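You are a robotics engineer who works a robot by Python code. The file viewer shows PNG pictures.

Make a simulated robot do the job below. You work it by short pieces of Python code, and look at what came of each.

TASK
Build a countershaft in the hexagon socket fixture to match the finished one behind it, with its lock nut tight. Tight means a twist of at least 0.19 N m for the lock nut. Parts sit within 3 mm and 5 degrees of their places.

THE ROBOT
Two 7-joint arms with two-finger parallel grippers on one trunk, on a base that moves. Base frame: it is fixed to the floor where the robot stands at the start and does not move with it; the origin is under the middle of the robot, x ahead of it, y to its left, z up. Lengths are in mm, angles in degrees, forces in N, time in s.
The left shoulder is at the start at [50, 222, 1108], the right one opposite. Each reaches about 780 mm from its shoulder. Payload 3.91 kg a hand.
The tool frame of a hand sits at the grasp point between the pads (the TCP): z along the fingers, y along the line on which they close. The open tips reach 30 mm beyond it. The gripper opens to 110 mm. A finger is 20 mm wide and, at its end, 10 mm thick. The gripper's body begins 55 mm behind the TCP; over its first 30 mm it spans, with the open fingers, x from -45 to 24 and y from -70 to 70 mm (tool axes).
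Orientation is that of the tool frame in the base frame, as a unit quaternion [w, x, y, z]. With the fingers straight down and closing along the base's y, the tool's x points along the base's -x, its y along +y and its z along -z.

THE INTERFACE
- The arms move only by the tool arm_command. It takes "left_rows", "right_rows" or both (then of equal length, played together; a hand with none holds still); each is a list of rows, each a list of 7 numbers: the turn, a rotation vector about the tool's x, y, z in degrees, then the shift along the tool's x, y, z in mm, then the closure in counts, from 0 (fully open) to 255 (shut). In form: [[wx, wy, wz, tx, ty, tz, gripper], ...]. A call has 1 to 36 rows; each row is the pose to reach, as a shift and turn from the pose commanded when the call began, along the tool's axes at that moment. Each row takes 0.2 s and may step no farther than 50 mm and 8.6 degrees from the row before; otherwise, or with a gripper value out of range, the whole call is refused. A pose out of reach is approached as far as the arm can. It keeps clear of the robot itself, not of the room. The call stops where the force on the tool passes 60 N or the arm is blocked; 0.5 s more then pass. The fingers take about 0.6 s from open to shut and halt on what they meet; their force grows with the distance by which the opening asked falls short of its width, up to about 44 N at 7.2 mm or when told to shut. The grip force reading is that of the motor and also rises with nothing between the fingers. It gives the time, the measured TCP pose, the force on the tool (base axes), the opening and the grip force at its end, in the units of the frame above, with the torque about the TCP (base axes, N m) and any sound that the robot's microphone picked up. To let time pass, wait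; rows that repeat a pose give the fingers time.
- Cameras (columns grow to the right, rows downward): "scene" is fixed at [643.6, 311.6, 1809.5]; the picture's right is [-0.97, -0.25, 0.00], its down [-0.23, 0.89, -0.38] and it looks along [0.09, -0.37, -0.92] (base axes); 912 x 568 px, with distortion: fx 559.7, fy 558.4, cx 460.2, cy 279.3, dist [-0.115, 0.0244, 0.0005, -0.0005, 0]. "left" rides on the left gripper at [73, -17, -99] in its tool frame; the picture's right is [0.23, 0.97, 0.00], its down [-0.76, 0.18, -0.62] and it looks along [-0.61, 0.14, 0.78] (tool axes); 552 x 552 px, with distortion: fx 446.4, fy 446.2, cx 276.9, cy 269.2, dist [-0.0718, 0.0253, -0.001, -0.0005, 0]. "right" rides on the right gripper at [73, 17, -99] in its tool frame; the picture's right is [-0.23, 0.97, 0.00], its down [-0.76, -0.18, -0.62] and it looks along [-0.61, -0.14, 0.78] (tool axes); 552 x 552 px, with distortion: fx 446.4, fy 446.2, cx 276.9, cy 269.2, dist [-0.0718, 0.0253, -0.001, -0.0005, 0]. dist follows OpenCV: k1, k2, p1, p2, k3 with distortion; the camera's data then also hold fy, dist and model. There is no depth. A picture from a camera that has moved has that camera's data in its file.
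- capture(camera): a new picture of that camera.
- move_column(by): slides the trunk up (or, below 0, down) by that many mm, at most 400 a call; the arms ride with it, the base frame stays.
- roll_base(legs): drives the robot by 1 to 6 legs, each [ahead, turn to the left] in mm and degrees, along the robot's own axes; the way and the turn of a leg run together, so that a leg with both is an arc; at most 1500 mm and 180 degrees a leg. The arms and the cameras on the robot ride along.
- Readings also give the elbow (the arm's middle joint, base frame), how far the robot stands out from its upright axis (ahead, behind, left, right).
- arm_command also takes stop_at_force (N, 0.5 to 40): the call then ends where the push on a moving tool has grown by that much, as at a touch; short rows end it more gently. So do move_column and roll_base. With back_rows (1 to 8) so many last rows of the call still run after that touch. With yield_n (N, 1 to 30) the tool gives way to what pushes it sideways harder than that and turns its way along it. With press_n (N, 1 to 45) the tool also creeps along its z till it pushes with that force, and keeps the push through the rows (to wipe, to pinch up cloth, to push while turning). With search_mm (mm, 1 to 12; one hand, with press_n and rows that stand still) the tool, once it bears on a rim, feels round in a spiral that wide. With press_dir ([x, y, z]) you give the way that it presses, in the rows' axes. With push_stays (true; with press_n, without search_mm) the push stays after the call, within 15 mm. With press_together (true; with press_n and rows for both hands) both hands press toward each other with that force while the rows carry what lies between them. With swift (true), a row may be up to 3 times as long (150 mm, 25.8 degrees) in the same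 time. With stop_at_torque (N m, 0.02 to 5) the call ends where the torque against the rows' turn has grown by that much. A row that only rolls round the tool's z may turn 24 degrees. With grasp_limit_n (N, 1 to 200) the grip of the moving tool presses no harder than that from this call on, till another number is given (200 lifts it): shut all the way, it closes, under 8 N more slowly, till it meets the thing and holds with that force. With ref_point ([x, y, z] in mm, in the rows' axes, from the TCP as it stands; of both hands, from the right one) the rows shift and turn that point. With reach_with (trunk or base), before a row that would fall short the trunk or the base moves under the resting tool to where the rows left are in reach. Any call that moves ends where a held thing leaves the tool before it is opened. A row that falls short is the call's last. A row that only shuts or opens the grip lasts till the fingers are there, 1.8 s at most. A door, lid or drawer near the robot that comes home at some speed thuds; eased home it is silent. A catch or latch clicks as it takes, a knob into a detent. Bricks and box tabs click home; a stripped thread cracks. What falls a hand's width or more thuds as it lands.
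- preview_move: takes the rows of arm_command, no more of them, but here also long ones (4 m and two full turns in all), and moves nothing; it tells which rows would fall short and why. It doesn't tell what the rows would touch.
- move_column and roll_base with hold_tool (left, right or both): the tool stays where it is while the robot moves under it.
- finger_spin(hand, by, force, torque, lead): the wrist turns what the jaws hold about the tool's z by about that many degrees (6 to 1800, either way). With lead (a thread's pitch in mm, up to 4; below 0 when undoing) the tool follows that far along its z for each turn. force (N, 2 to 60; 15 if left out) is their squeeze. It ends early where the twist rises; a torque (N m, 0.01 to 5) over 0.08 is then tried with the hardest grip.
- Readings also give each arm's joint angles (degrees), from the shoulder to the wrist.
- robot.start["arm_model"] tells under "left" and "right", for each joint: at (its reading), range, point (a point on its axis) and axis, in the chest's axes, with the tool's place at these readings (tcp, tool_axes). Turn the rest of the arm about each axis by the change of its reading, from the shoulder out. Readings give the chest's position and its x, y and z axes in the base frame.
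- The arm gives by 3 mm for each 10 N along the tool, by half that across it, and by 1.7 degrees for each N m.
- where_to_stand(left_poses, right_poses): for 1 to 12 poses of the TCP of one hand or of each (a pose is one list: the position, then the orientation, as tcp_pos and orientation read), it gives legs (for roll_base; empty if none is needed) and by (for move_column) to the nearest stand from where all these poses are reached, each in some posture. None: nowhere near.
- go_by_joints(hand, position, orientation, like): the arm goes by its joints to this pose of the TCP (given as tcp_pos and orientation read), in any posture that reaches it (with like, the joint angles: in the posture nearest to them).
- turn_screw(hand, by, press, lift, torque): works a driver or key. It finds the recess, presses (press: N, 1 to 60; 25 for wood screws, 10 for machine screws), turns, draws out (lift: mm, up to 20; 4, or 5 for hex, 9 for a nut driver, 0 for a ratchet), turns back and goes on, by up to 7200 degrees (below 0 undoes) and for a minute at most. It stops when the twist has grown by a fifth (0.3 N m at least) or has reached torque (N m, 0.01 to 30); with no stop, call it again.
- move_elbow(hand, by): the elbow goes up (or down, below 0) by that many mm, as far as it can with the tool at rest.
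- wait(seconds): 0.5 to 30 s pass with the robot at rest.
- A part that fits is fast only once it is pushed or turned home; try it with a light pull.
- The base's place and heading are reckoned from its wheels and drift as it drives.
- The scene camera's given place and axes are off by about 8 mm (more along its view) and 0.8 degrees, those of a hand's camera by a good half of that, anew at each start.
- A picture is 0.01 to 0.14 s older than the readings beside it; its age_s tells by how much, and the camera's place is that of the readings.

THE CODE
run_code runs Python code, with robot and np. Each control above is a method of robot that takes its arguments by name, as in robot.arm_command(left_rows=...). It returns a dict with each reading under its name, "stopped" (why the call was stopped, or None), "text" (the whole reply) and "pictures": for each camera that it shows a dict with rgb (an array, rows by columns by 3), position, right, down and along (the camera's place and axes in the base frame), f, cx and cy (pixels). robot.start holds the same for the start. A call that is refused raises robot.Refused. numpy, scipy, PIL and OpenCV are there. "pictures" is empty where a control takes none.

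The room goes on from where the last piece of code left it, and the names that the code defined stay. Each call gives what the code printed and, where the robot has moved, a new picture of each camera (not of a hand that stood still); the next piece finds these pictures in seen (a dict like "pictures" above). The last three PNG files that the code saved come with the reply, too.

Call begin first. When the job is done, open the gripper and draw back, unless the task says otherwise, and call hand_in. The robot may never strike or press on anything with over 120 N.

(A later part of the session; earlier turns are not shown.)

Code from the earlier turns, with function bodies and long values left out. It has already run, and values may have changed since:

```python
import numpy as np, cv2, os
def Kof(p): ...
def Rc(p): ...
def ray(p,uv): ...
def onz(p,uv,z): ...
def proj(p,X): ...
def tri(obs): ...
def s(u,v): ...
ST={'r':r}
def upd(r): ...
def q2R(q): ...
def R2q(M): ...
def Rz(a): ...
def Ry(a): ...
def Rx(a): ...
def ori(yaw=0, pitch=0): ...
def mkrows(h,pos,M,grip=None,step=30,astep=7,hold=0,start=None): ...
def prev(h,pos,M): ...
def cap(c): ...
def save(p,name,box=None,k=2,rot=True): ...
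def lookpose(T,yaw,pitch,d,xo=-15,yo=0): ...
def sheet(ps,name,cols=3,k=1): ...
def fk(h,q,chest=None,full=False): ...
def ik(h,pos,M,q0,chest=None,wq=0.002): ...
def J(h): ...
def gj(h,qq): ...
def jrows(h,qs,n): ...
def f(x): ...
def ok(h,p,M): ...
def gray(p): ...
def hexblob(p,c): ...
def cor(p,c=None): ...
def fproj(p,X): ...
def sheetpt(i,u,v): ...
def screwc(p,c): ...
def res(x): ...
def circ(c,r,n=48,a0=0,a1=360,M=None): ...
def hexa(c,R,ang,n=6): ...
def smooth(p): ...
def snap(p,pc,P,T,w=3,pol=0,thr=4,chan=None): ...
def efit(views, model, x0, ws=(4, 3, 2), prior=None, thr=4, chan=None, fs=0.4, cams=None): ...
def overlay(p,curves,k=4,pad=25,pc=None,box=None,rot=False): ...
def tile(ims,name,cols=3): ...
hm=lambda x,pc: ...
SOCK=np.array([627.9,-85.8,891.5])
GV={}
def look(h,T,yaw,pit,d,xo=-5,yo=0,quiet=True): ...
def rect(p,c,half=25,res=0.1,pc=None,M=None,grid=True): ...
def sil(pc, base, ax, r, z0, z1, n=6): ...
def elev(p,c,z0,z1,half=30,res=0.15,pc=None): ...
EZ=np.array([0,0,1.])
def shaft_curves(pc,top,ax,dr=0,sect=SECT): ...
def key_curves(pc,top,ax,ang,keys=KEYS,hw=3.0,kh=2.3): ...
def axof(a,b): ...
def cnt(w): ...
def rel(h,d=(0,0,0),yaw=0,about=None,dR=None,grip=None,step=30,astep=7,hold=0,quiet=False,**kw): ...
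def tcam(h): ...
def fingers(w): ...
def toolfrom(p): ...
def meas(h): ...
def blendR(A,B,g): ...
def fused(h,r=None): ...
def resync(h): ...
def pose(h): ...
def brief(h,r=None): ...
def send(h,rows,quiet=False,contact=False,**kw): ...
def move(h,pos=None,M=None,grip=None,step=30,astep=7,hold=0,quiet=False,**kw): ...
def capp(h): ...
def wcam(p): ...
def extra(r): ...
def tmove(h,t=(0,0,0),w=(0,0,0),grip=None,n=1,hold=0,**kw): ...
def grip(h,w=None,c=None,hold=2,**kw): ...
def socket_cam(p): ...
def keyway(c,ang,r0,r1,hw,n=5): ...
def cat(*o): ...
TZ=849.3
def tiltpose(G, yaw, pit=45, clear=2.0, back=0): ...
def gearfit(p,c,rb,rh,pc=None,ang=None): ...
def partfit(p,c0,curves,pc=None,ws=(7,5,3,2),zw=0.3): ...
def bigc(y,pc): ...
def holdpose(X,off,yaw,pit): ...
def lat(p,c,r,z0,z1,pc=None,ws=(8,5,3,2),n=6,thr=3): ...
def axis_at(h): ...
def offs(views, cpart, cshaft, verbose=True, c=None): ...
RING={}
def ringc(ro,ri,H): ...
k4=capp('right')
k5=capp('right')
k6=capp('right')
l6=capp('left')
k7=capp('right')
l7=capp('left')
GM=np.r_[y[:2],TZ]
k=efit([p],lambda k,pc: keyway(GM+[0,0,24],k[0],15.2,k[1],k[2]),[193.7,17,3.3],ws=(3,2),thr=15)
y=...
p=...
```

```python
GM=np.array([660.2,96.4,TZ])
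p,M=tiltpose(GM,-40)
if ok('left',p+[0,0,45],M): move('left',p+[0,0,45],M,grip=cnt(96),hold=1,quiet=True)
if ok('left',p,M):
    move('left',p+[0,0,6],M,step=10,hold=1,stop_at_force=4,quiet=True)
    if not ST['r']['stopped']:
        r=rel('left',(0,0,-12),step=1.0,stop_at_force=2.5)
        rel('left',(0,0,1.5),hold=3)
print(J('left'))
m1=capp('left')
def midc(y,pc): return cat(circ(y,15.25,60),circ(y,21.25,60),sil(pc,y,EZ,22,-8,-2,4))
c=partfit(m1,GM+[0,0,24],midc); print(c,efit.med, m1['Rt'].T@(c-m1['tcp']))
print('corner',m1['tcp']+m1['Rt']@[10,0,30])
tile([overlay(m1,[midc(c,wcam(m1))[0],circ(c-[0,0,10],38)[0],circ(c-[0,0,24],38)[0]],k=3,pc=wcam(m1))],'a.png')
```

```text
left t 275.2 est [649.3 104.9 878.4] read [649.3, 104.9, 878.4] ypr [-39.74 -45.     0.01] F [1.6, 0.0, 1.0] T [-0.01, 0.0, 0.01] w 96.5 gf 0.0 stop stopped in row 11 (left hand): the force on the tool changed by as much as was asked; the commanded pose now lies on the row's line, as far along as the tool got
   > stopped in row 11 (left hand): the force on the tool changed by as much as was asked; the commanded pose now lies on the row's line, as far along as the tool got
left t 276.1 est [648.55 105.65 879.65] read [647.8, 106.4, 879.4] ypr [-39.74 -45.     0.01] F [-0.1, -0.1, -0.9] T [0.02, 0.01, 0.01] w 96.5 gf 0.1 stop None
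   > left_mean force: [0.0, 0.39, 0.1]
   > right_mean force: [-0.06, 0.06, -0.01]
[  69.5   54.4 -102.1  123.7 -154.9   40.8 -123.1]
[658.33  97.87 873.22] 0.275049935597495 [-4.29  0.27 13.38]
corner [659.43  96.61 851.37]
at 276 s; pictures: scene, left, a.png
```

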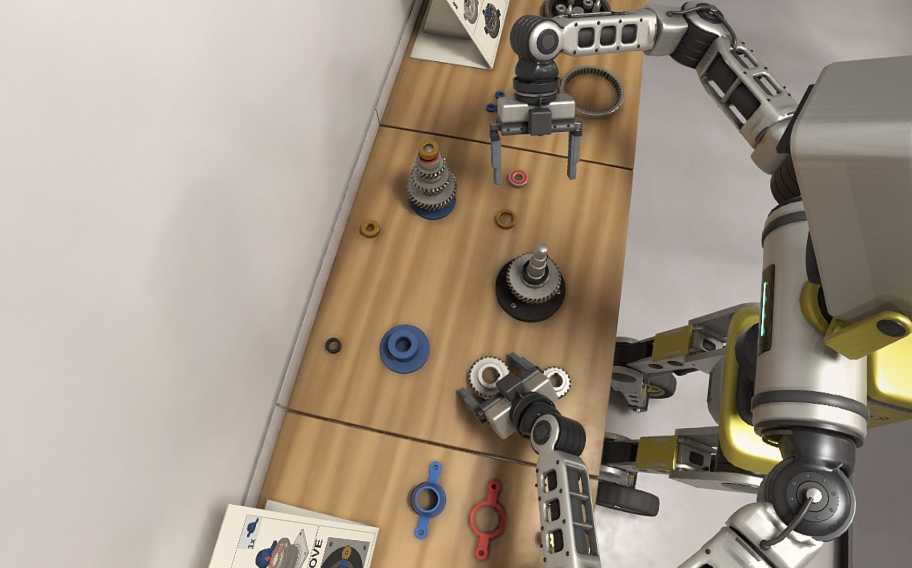

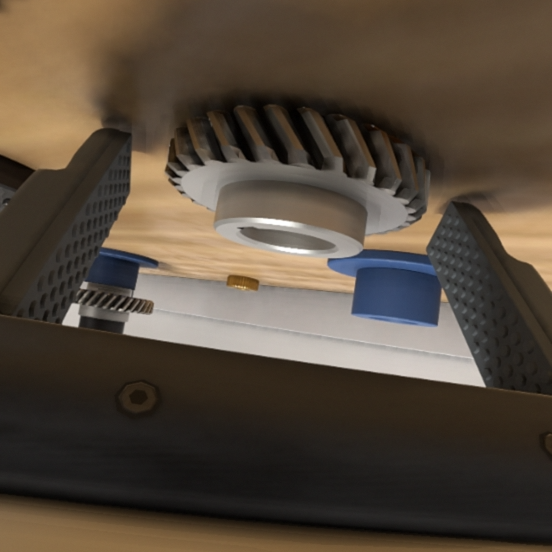

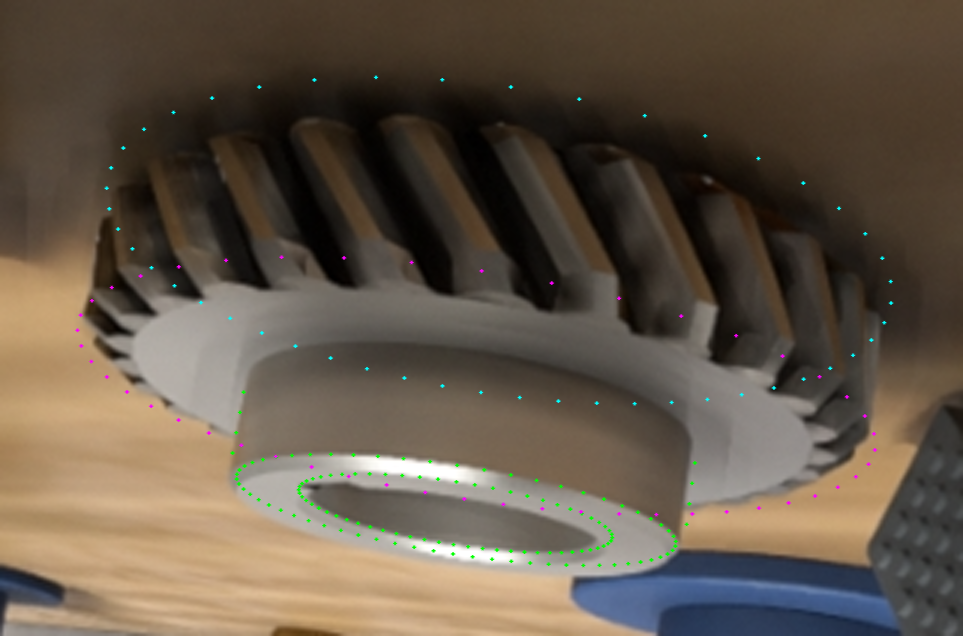

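```python
grip('left',w=83,hold=1,quiet=True)
grip('left',c=255,hold=3,contact=True)
rel('left',(0,0,25),step=6,hold=2)
m2=capp('left')
c=partfit(m2,m2['tcp']+m2['Rt']@[-4.3,0.4,13.4],midc); HM=m2['Rt'].T@(c-m2['tcp']); print(efit.med,HM)
HM=HM+2.5*np.array([-0.707,0,0.707])
yawM=-39.75+(212.0-193.9)
p,M=holdpose([650,70,1075],HM,-30,45)
if ok('left',p,M): move('left',p,M,step=20,quiet=True)
p,M=holdpose([SOCK[0],SOCK[1],1072],HM,yawM,45)
if ok('left',p,M): move('left',p,M,step=18,hold=2)
m3=capp('left'); rr3=capp('right')
tile([elev(m3,SOCK,950,1085,half=40,res=0.12),elev(rr3,SOCK,950,1085,half=40,res=0.12)],'a.png')
```

```text
left t 278.1 est [648.3  105.9  879.57] read [647.7, 106.3, 879.4] ypr [-39.74 -45.     0.01] F [0.7, -0.2, 0.0] T [0.01, -0.01, 0.03] w 74.7 gf 43.5 stop None
   > left_mean force: [-0.14, -0.38, 0.29]
   > right_mean force: [0.24, -0.07, -0.13]
left t 279.6 est [648.3  105.85 904.22] read [648.3, 105.7, 903.2] ypr [-39.73 -44.98  -0.  ] F [0.4, 1.5, -4.5] T [0.05, 0.07, -0.03] w 74.7 gf 44.3 stop None
   > left_mean force: [-0.22, -0.02, -4.23]
   > right_mean force: [-0.22, 0.34, -0.02]
0.32233926497536103 [-3.91  0.37 12.82]
left t 284.1 est [ 614.68  -80.4  1078.46] read [615.6, -78.6, 1079.1] ypr [-21.66 -45.03  -0.02] F [0.6, 1.1, -4.2] T [0.02, 0.08, -0.03] w 74.7 gf 43.6 stop None
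   > left_mean force: [0.34, -0.72, -4.2]
   > right_mean force: [-0.15, -0.21, 0.08]
at 284 s; pictures: scene, left, a.png
```

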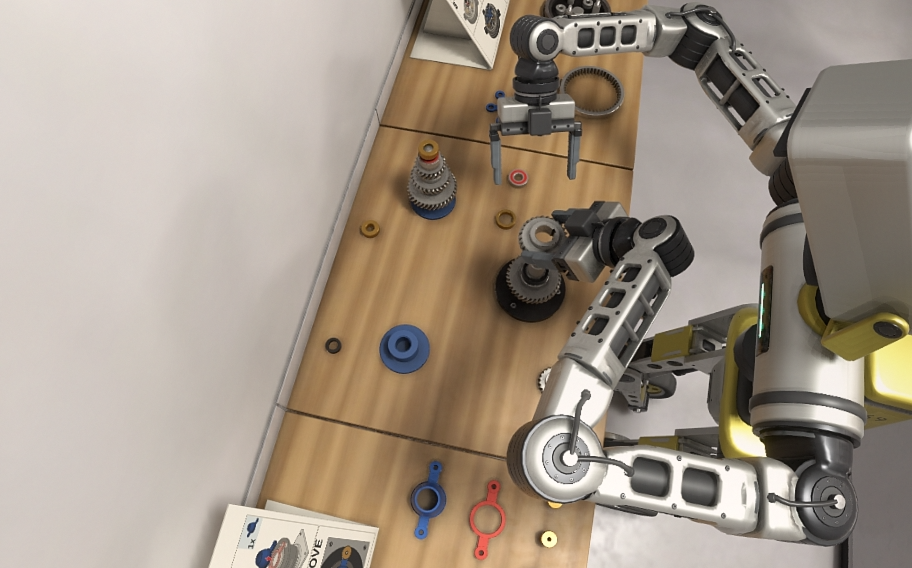

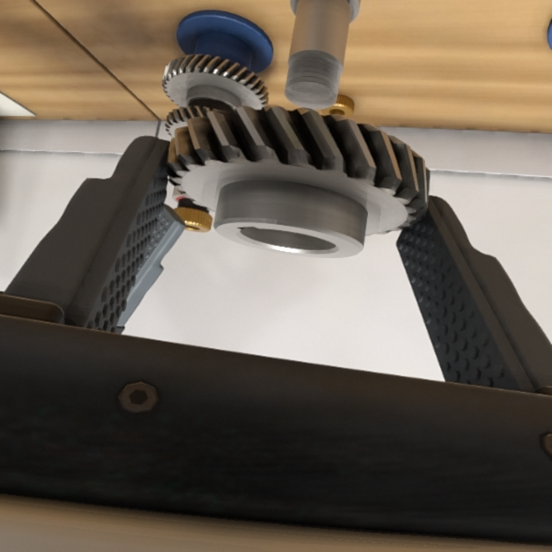

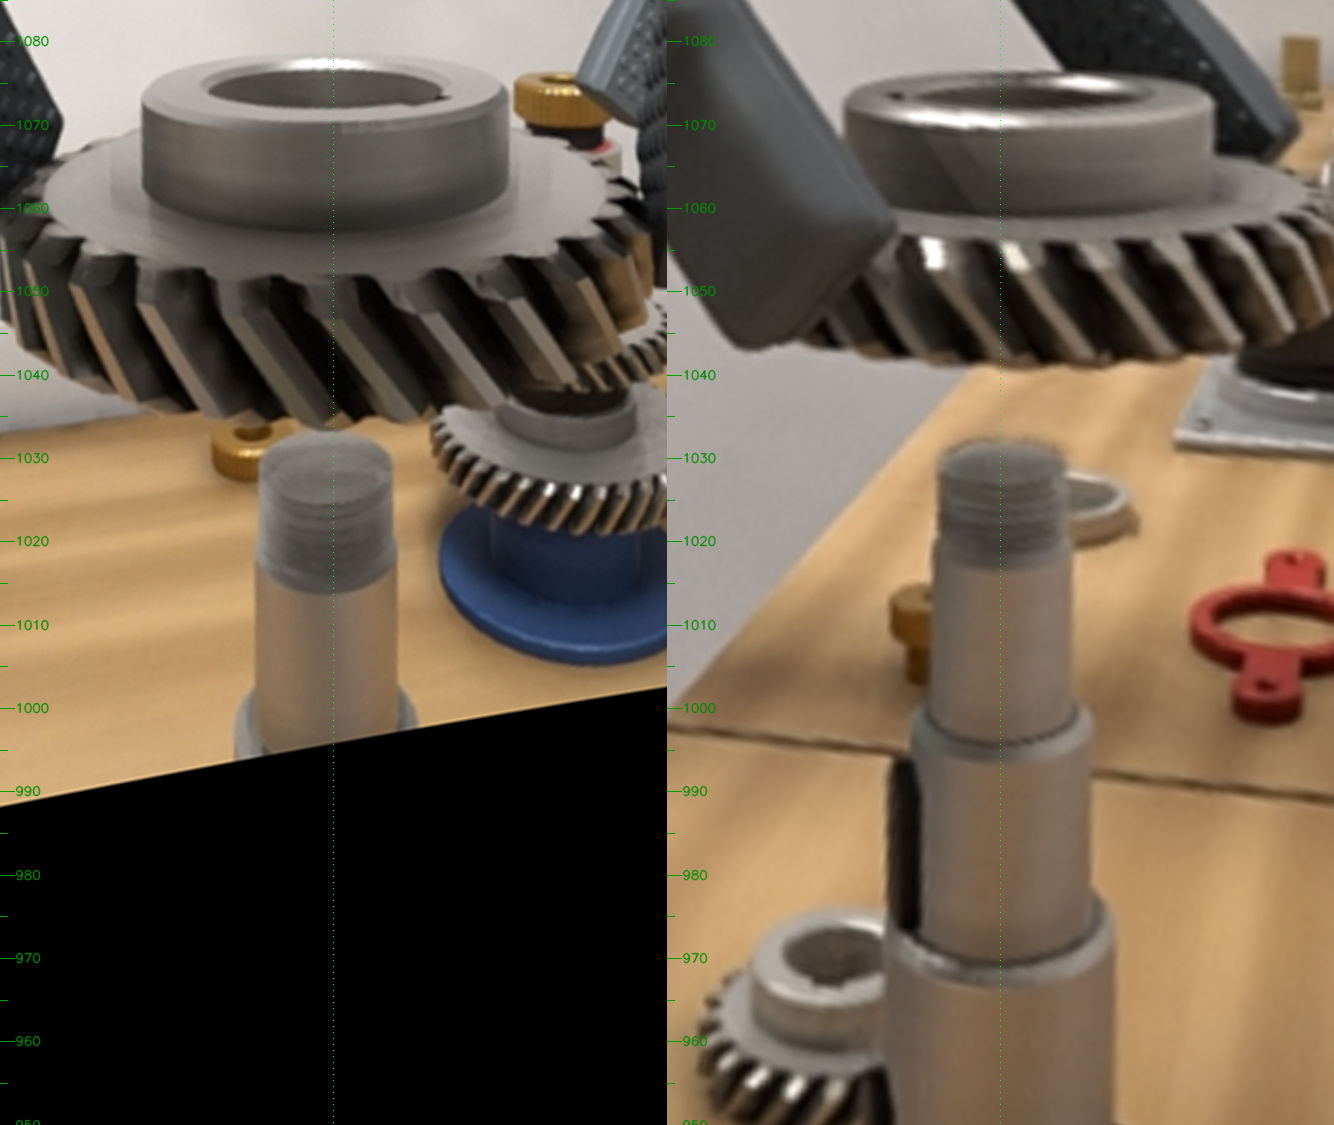

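```python
rel('left',(-3.5,0.9,0),quiet=True)
rel('left',(0,0,-46),step=4,hold=3,stop_at_force=3)
m4=capp('left'); rr4=capp('right')
tile([elev(m4,SOCK,945,1040,half=30,res=0.08),elev(rr4,SOCK,945,1040,half=30,res=0.08)],'a.png')
```

```text
left t 287.8 est [ 611.47  -79.61 1032.37] read [611.9, -79.3, 1031.8] ypr [-21.72 -45.07  -0.03] F [-1.0, 1.0, -4.2] T [0.05, 0.06, 0.02] w 74.7 gf 43.8 stop None
   > left_mean force: [-0.02, -0.16, -4.52]
   > right_mean force: [0.02, 0.2, -0.34]
at 288 s; pictures: scene, left, a.png
```

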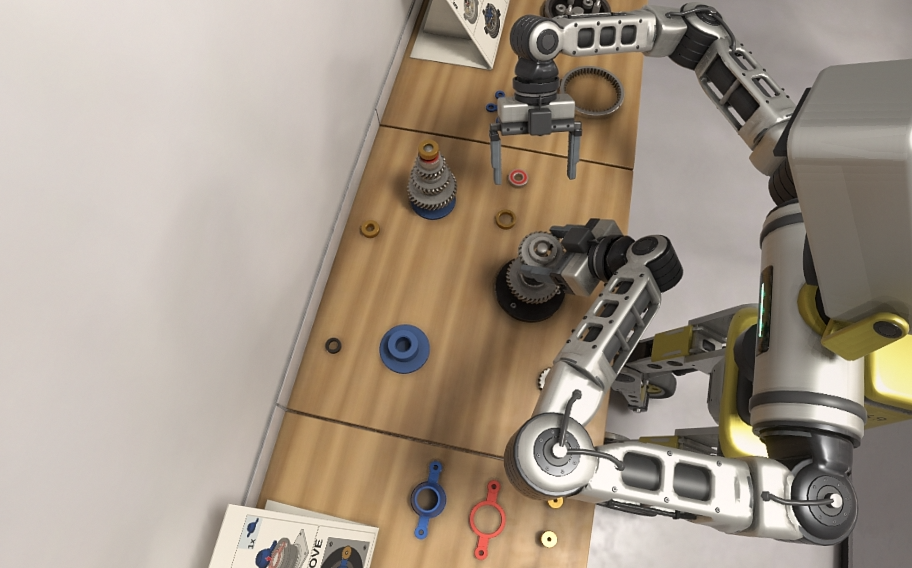

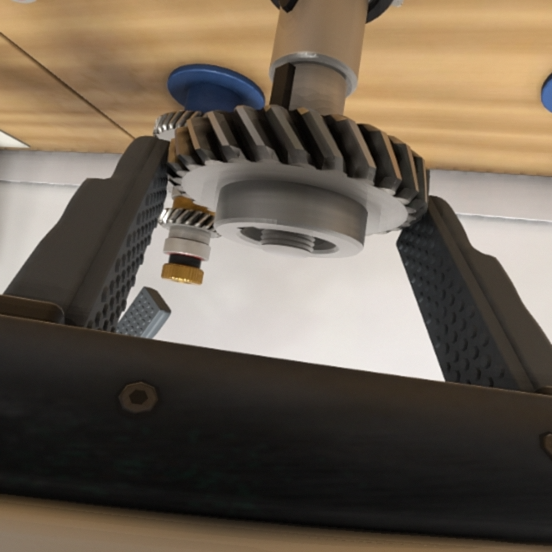

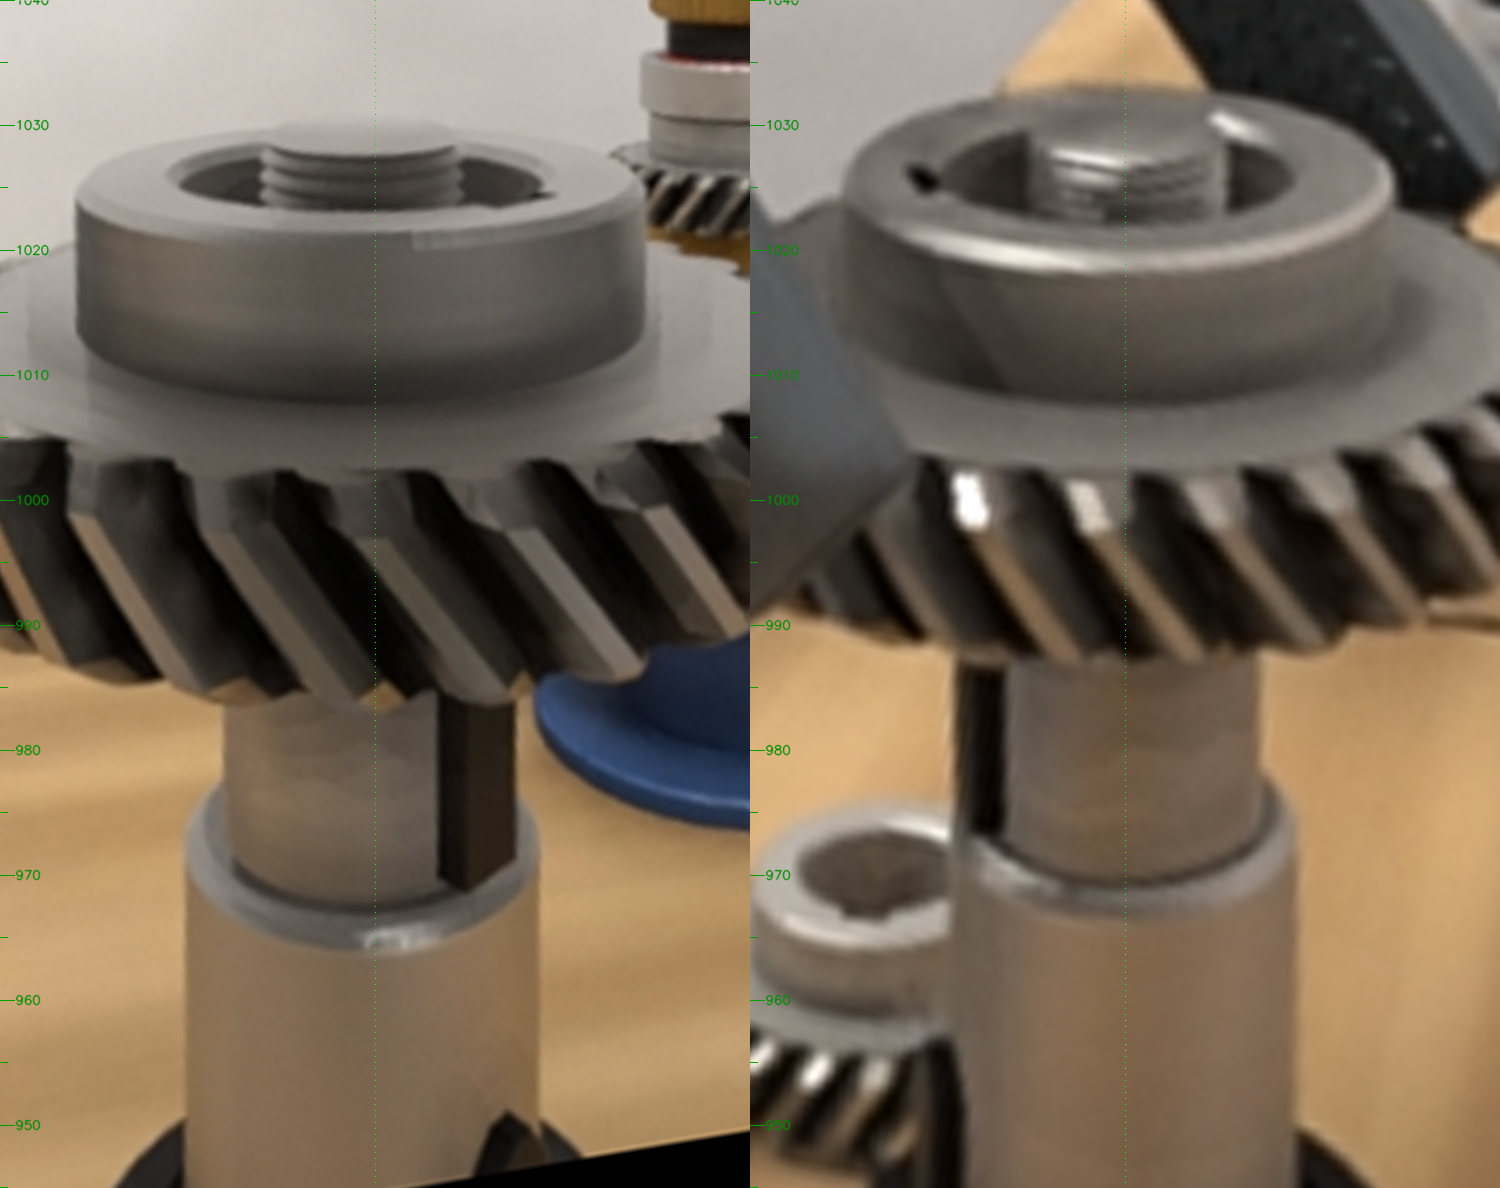

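```python
rel('left',(0.6,-0.15,0),quiet=True)
rel('left',(0,0,-20),step=2.5,hold=2,stop_at_force=4)
if not ST['r']['stopped']: rel('left',(0,0,-17),step=1.5,hold=3,stop_at_force=6,contact=True)
m5=capp('left'); rr5=capp('right')
tile([elev(m5,SOCK,925,1010,half=30,res=0.08),elev(rr5,SOCK,925,1010,half=30,res=0.08)],'a.png')
```

```text
left t 290.5 est [ 611.93  -79.78 1012.34] read [611.5, -80.3, 1012.7] ypr [-21.76 -45.1   -0.03] F [1.4, 0.2, -4.0] T [0.01, 0.09, 0.01] w 74.7 gf 43.9 stop None
   > left_mean force: [0.49, -0.05, -4.36]
   > right_mean force: [-0.27, -0.06, -0.1]
left t 293.7 est [611.93 -79.78 995.34] read [612.8, -79.3, 994.3] ypr [-21.76 -45.1   -0.03] F [2.1, 0.2, -5.4] T [0.01, 0.05, 0.05] w 74.7 gf 43.9 stop None
   > left_mean force: [1.6, 0.49, -4.13]
   > right_mean force: [0.25, -0.06, 0.13]
at 294 s; pictures: scene, left, a.png
```

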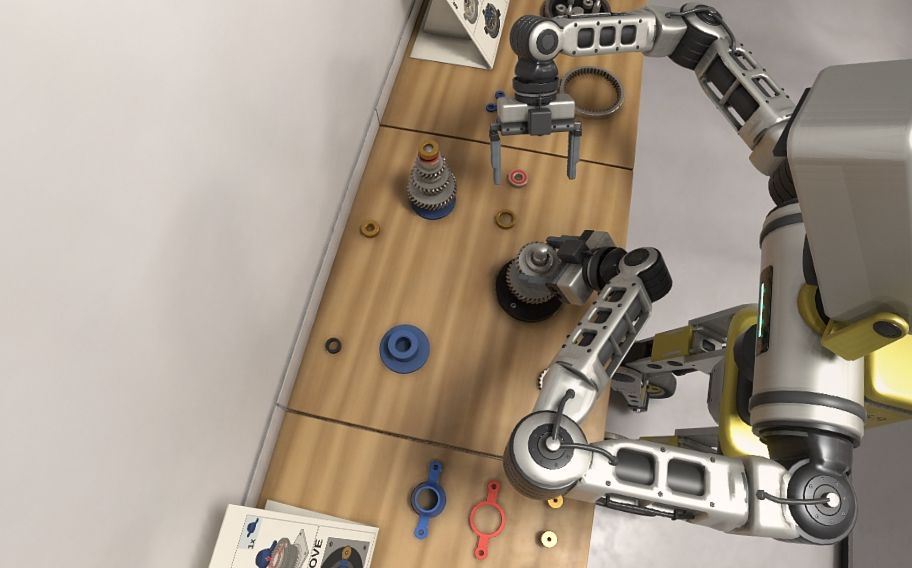

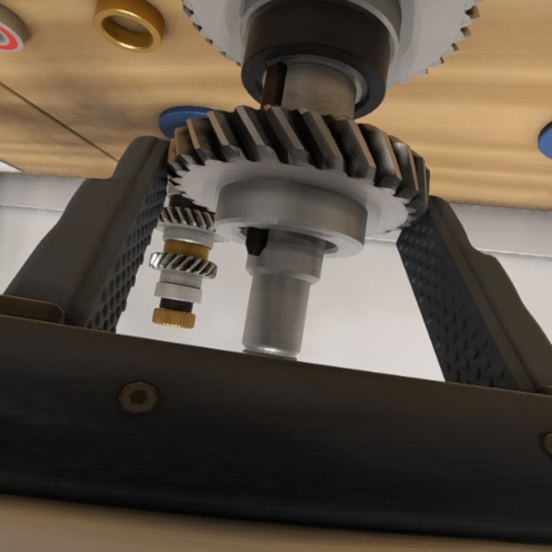

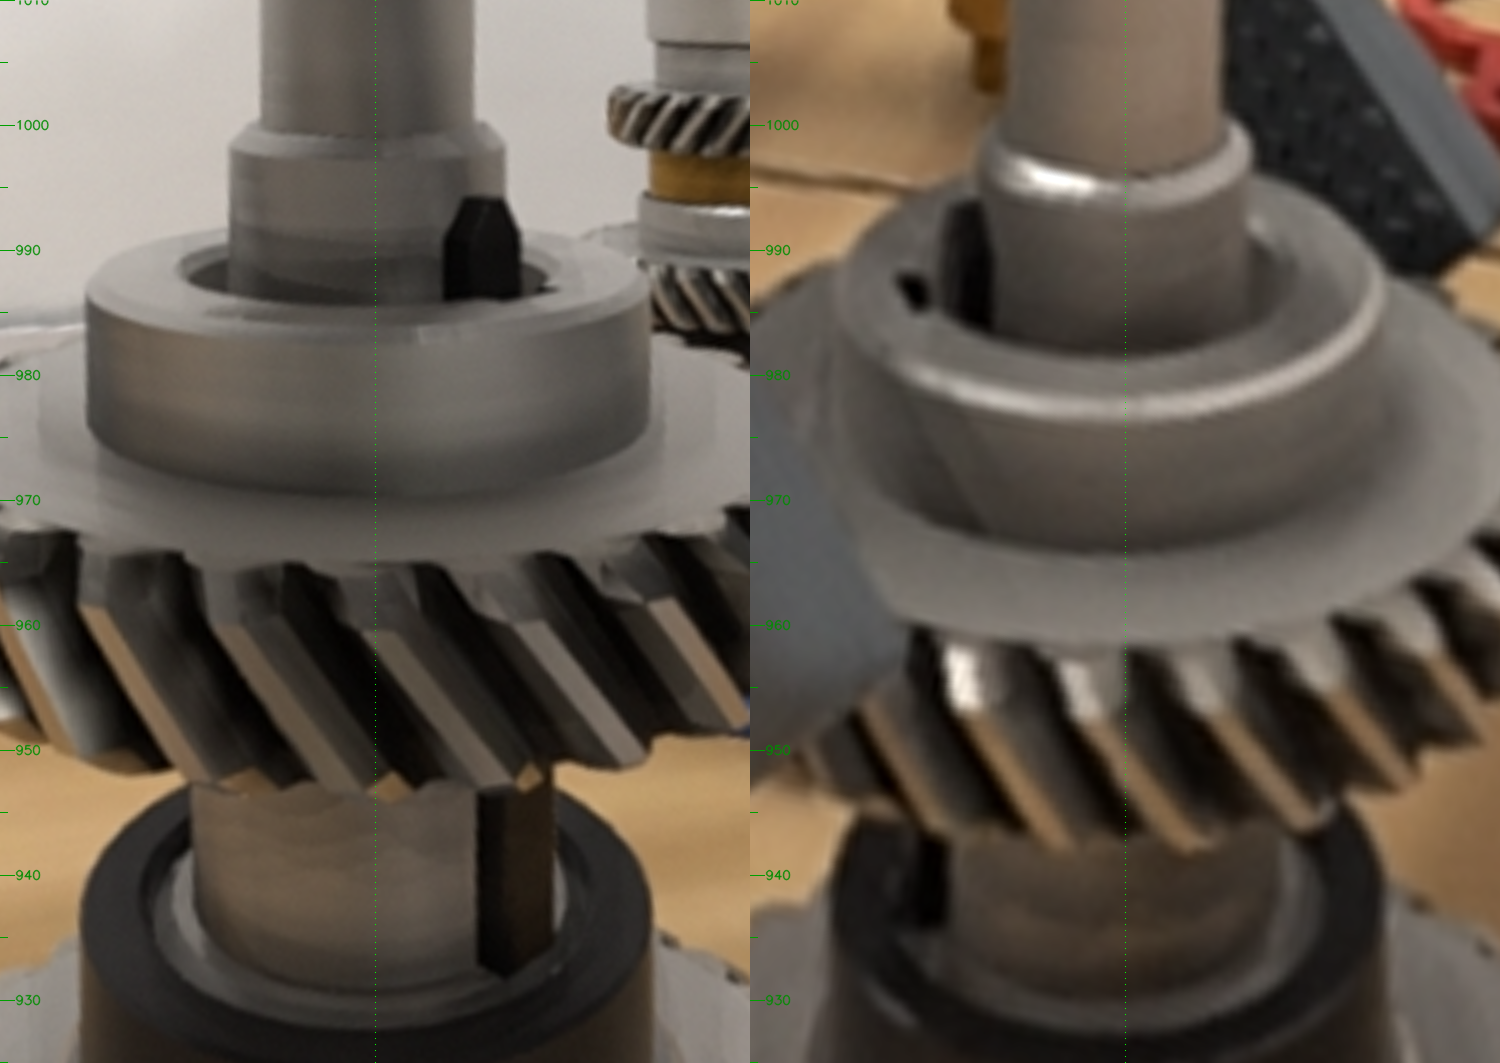

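```python
rel('left',(1.0,0.2,0),hold=2,contact=True)
rel('left',(0,0,-14),step=1.5,hold=2,stop_at_force=7,contact=True)
if not ST['r']['stopped']: rel('left',(0,0,-16),step=1.5,hold=1,stop_at_force=9,contact=True)
m6=capp('left'); rr6=capp('right')
tile([elev(m6,SOCK,915,1000,half=30,res=0.08),elev(rr6,SOCK,915,1000,half=30,res=0.08)],'a.png')
```

```text
left t 294.4 est [612.93 -79.58 995.34] read [613.2, -80.5, 994.4] ypr [-21.76 -45.1   -0.03] F [-0.8, -0.8, -3.3] T [0.05, 0.08, 0.0] w 74.7 gf 44.2 stop None
   > left_mean force: [0.24, 0.55, -3.79]
   > right_mean force: [0.26, 0.17, -0.04]
left t 297.0 est [612.93 -79.58 981.34] read [613.0, -80.3, 980.6] ypr [-21.76 -45.1   -0.03] F [0.9, -0.3, -3.2] T [0.0, 0.04, 0.04] w 74.7 gf 44.2 stop None
   > left_mean force: [0.6, -0.08, -4.13]
   > right_mean force: [0.04, -0.19, 0.02]
left t 300.1 est [612.5 -80.1 968.6] read [612.5, -80.1, 968.6] ypr [-21.8  -45.49   0.15] F [-0.2, -0.9, -2.9] T [0.0, 0.0, -0.01] w 74.7 gf 44.0 stop stopped in row 12 (left hand): the force on the tool changed by as much as was asked; the commanded pose now lies on the row's line, as far along as the tool got
   > stopped in row 12 (left hand): the force on the tool changed by as much as was asked; the commanded pose now lies on the row's line, as far along as the tool got
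at 300 s; pictures: scene, left, a.png
```

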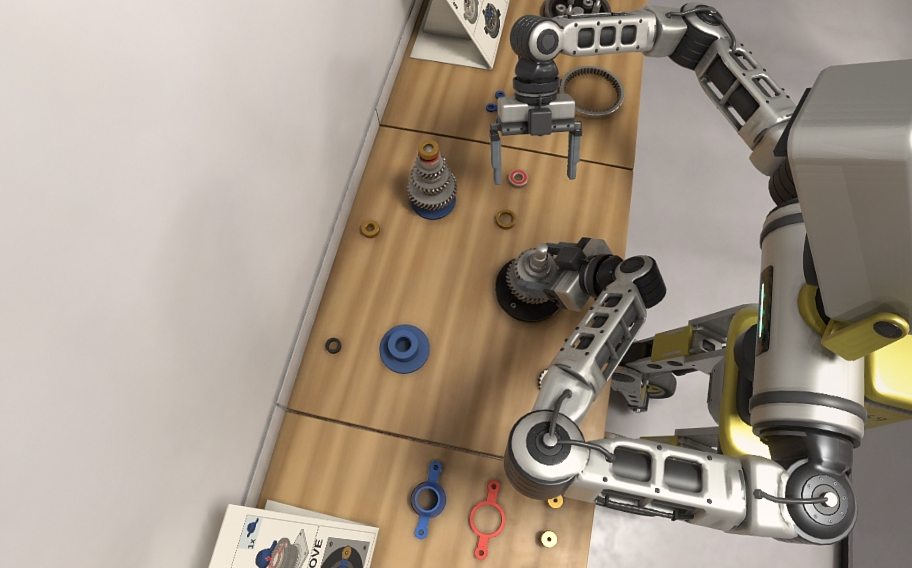

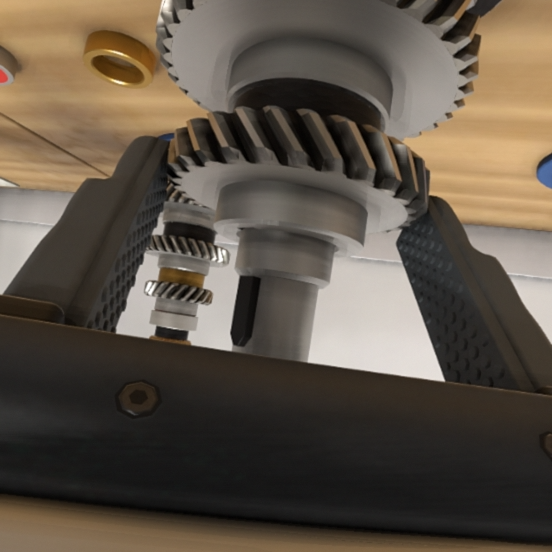

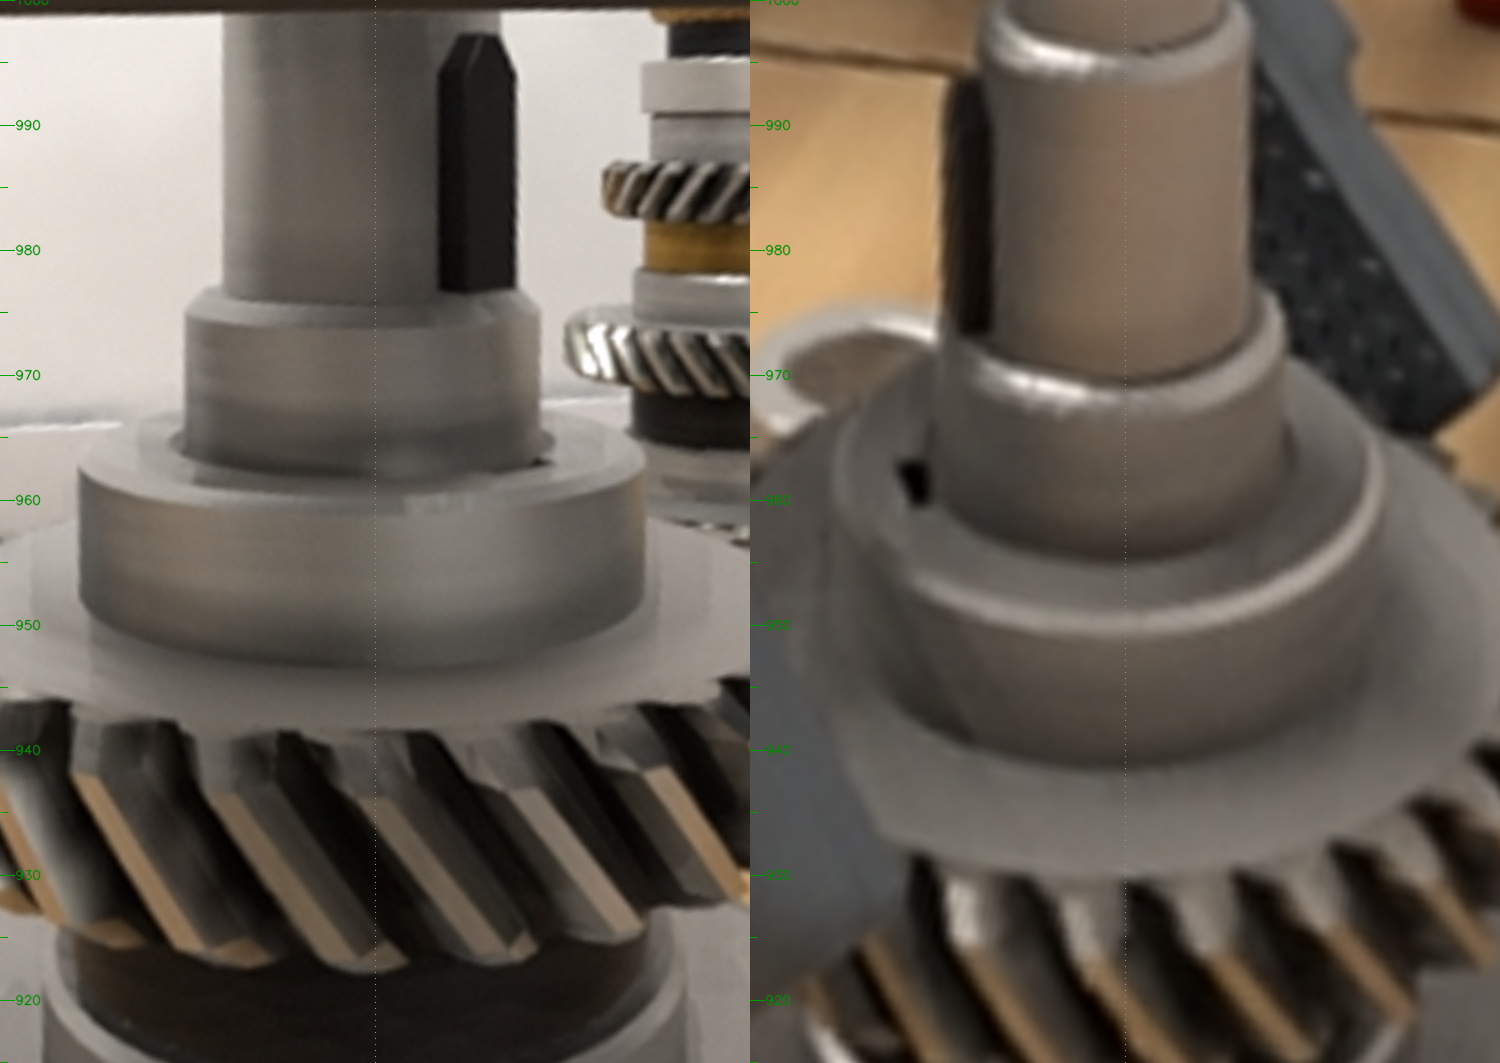

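```python
grip('left',w=100,hold=3)
tmove('left',(0,0,-60),n=5,quiet=True)
p,M=lookpose([SOCK[0],SOCK[1],985],-40,42,135,xo=-25)
move('left',p,M,grip=0,quiet=True)
p,M=tiltpose(RING['brass'],80)
if ok('right',p+[0,0,40],M): move('right',p+[0,0,40],M,grip=cnt(60),hold=2,step=20)
print(J('right'))
k0=capp('right')
bc=ringc(19.3,15.0,12)
c=partfit(k0,RING['brass']+[0,0,12],bc,zw=3); print(c,efit.med)
tile([overlay(k0,[bc(c,wcam(k0))[0]],k=4,pc=wcam(k0))],'a.png')
```

```text
left t 301.2 est [612.5 -80.1 968.6] read [612.5, -80.1, 968.6] ypr [-21.8  -45.49   0.15] F [0.3, -0.6, 0.4] T [0.0, 0.0, 0.01] w 99.5 gf 0.1 stop None
   > left_mean force: [0.08, 0.04, -0.56]
   > right_mean force: [0.17, 0.21, -0.04]
right t 306.3 est [ 702.57 -228.88  919.67] read [703.5, -229.2, 920.0] ypr [ 79.96 -45.02  -0.03] F [0.3, 0.9, -0.1] T [0.02, 0.0, 0.0] w 60.3 gf 0.1 stop None
   > left_mean force: [-0.35, 0.02, -0.04]
   > right_mean force: [0.22, -0.05, -0.38]
[ 65.7  62.2 -78.8  90.6 120.5 -55.9 -68.3]
[ 702.56 -217.07  861.3 ] 0.20460502740951655
at 306 s; pictures: scene, right, left, a.png
```

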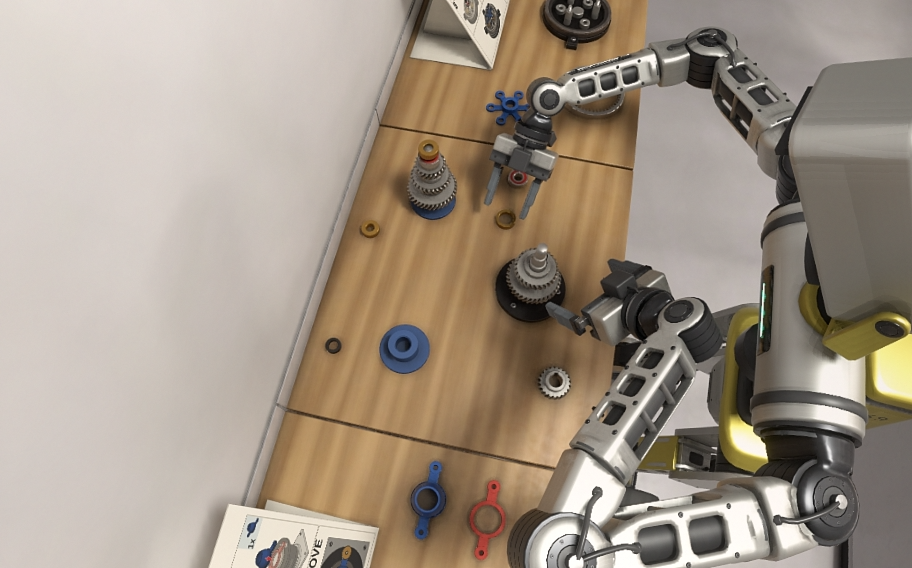

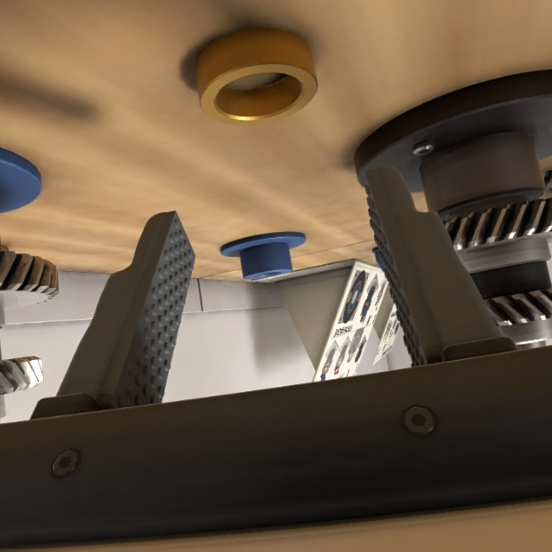

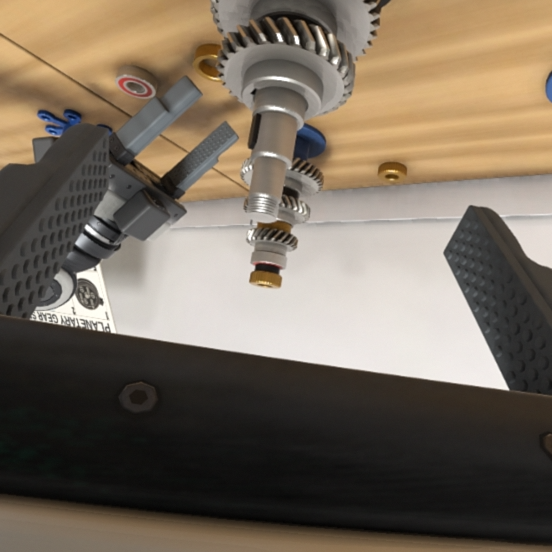

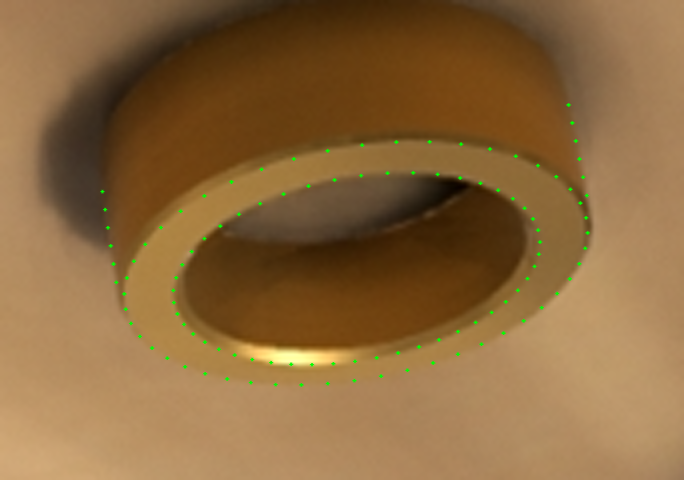

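```python
p,M=tiltpose([703.5,-216,TZ],80)
move('right',p+[0,0,6],M,step=10,hold=1,stop_at_force=4,quiet=True)
if not ST['r']['stopped']:
    r=rel('right',(0,0,-12),step=1.0,stop_at_force=2.5)
    rel('right',(0,0,1.2),hold=3)
k1=capp('right')
c=partfit(k1,[703.5,-216,TZ+12],bc,zw=0.3); print(c,efit.med,k1['Rt'].T@(c-k1['tcp']))
print('corner',k1['tcp']+k1['Rt']@[10,0,30])
tile([overlay(k1,[bc(c,wcam(k1))[0]]+[k1['tcp']+f_@k1['Rt'].T for f_ in fingers(62.3)],k=4,pc=wcam(k1))],'a.png')
```

```text
right t 310.8 est [ 701.9 -228.5  878.1] read [701.9, -228.5, 878.1] ypr [ 79.96 -45.02  -0.14] F [-1.0, 0.1, 0.2] T [0.0, 0.02, 0.0] w 60.3 gf 0.0 stop stopped in row 11 (right hand): the force on the tool changed by as much as was asked; the commanded pose now lies on the row's line, as far along as the tool got
   > stopped in row 11 (right hand): the force on the tool changed by as much as was asked; the commanded pose now lies on the row's line, as far along as the tool got
right t 311.6 est [ 701.75 -228.9   879.8 ] read [701.6, -229.3, 880.3] ypr [ 80.04 -44.97  -0.22] F [-0.6, 0.2, -0.5] T [0.05, 0.0, 0.0] w 60.3 gf 0.1 stop None
   > left_mean force: [-0.11, -0.18, 0.09]
   > right_mean force: [0.32, -0.17, 0.14]
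[ 705.31 -212.75  860.66] 0.2699506414602929 [ 1.84 -0.61 25.22]
corner [ 704.31 -215.01  851.51]
at 312 s; pictures: scene, right, a.png
```

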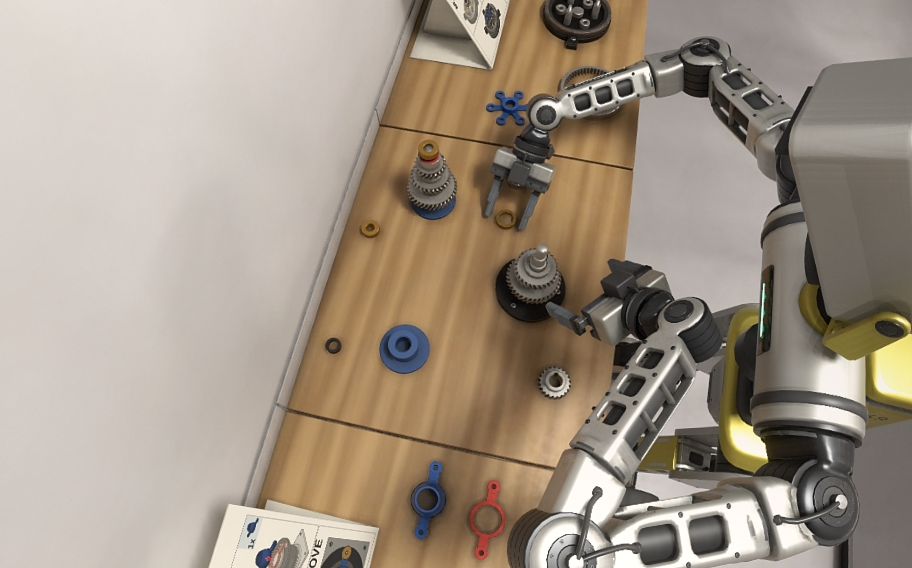

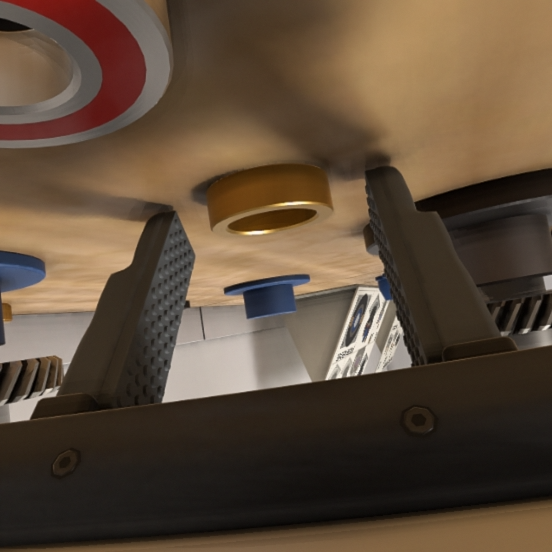

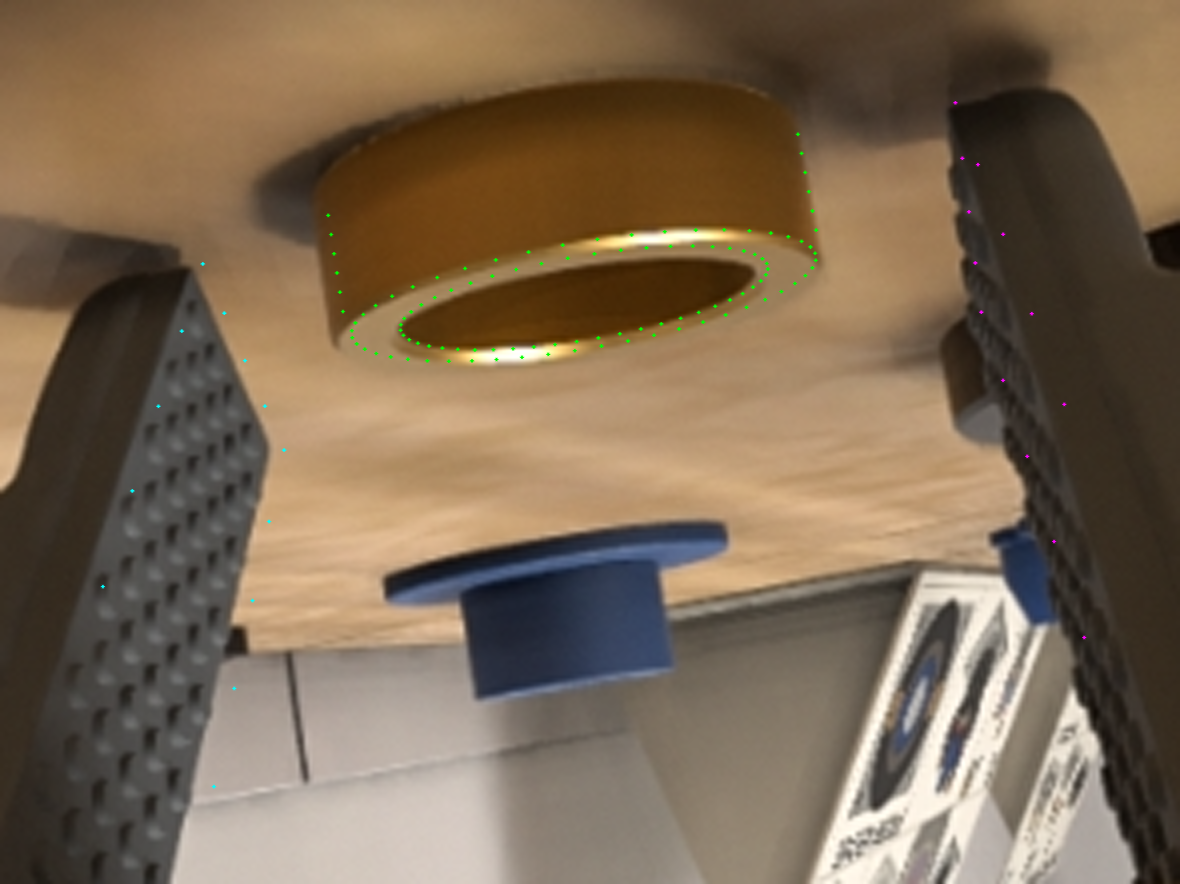

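```python
grip('right',w=46,hold=1,quiet=True)
grip('right',c=255,hold=3,contact=True)
rel('right',(0,0,25),step=6,hold=2)
k2=capp('right')
c=partfit(k2,k2['tcp']+k2['Rt']@[3.3,-0.9,22.5],bc,zw=0.3,ws=(5,3,2)); HR=k2['Rt'].T@(c-k2['tcp']); print(efit.med,HR)
p,M=holdpose([680,-190,1070],HR,85,45)
if ok('right',p,M): move('right',p,M,step=25,quiet=True)
p,M=holdpose([SOCK[0],SOCK[1]-1,1052],HR,92,45)
if ok('right',p,M): move('right',p+[0,0,12],M,step=18,quiet=True); move('right',p,M,step=5,hold=2)
k3=capp('right'); l3=capp('left')
tile([elev(k3,SOCK,985,1065,half=30,res=0.08),elev(l3,SOCK,985,1065,half=30,res=0.08)],'a.png')
```

```text
right t 313.6 est [ 701.7  -229.03  879.97] read [701.6, -229.3, 880.3] ypr [ 80.06 -44.95  -0.25] F [0.2, -1.0, -0.2] T [-0.01, -0.01, 0.0] w 37.8 gf 44.0 stop None
   > left_mean force: [0.01, -0.03, 0.04]
   > right_mean force: [0.06, -0.09, 0.0]
right t 315.1 est [ 701.9  -229.4   904.75] read [702.5, -230.5, 904.1] ypr [ 80.03 -44.94  -0.24] F [0.5, -0.3, -1.9] T [-0.01, -0.02, 0.0] w 37.8 gf 44.2 stop None
   > left_mean force: [-0.1, -0.13, -0.15]
   > right_mean force: [-0.15, 0.23, -0.38]
0.22379126222675125 [ 3.52 -0.91 21.06]
right t 320.2 est [ 627.38  -99.22 1069.28] read [627.2, -99.2, 1068.9] ypr [ 91.99 -44.94  -0.02] F [-0.1, -0.5, -0.2] T [0.0, -0.02, 0.01] w 37.8 gf 43.8 stop None
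   > left_mean force: [0.2, 0.2, 0.16]
   > right_mean force: [0.33, -0.25, -0.65]
at 320 s; pictures: scene, right, a.png
```

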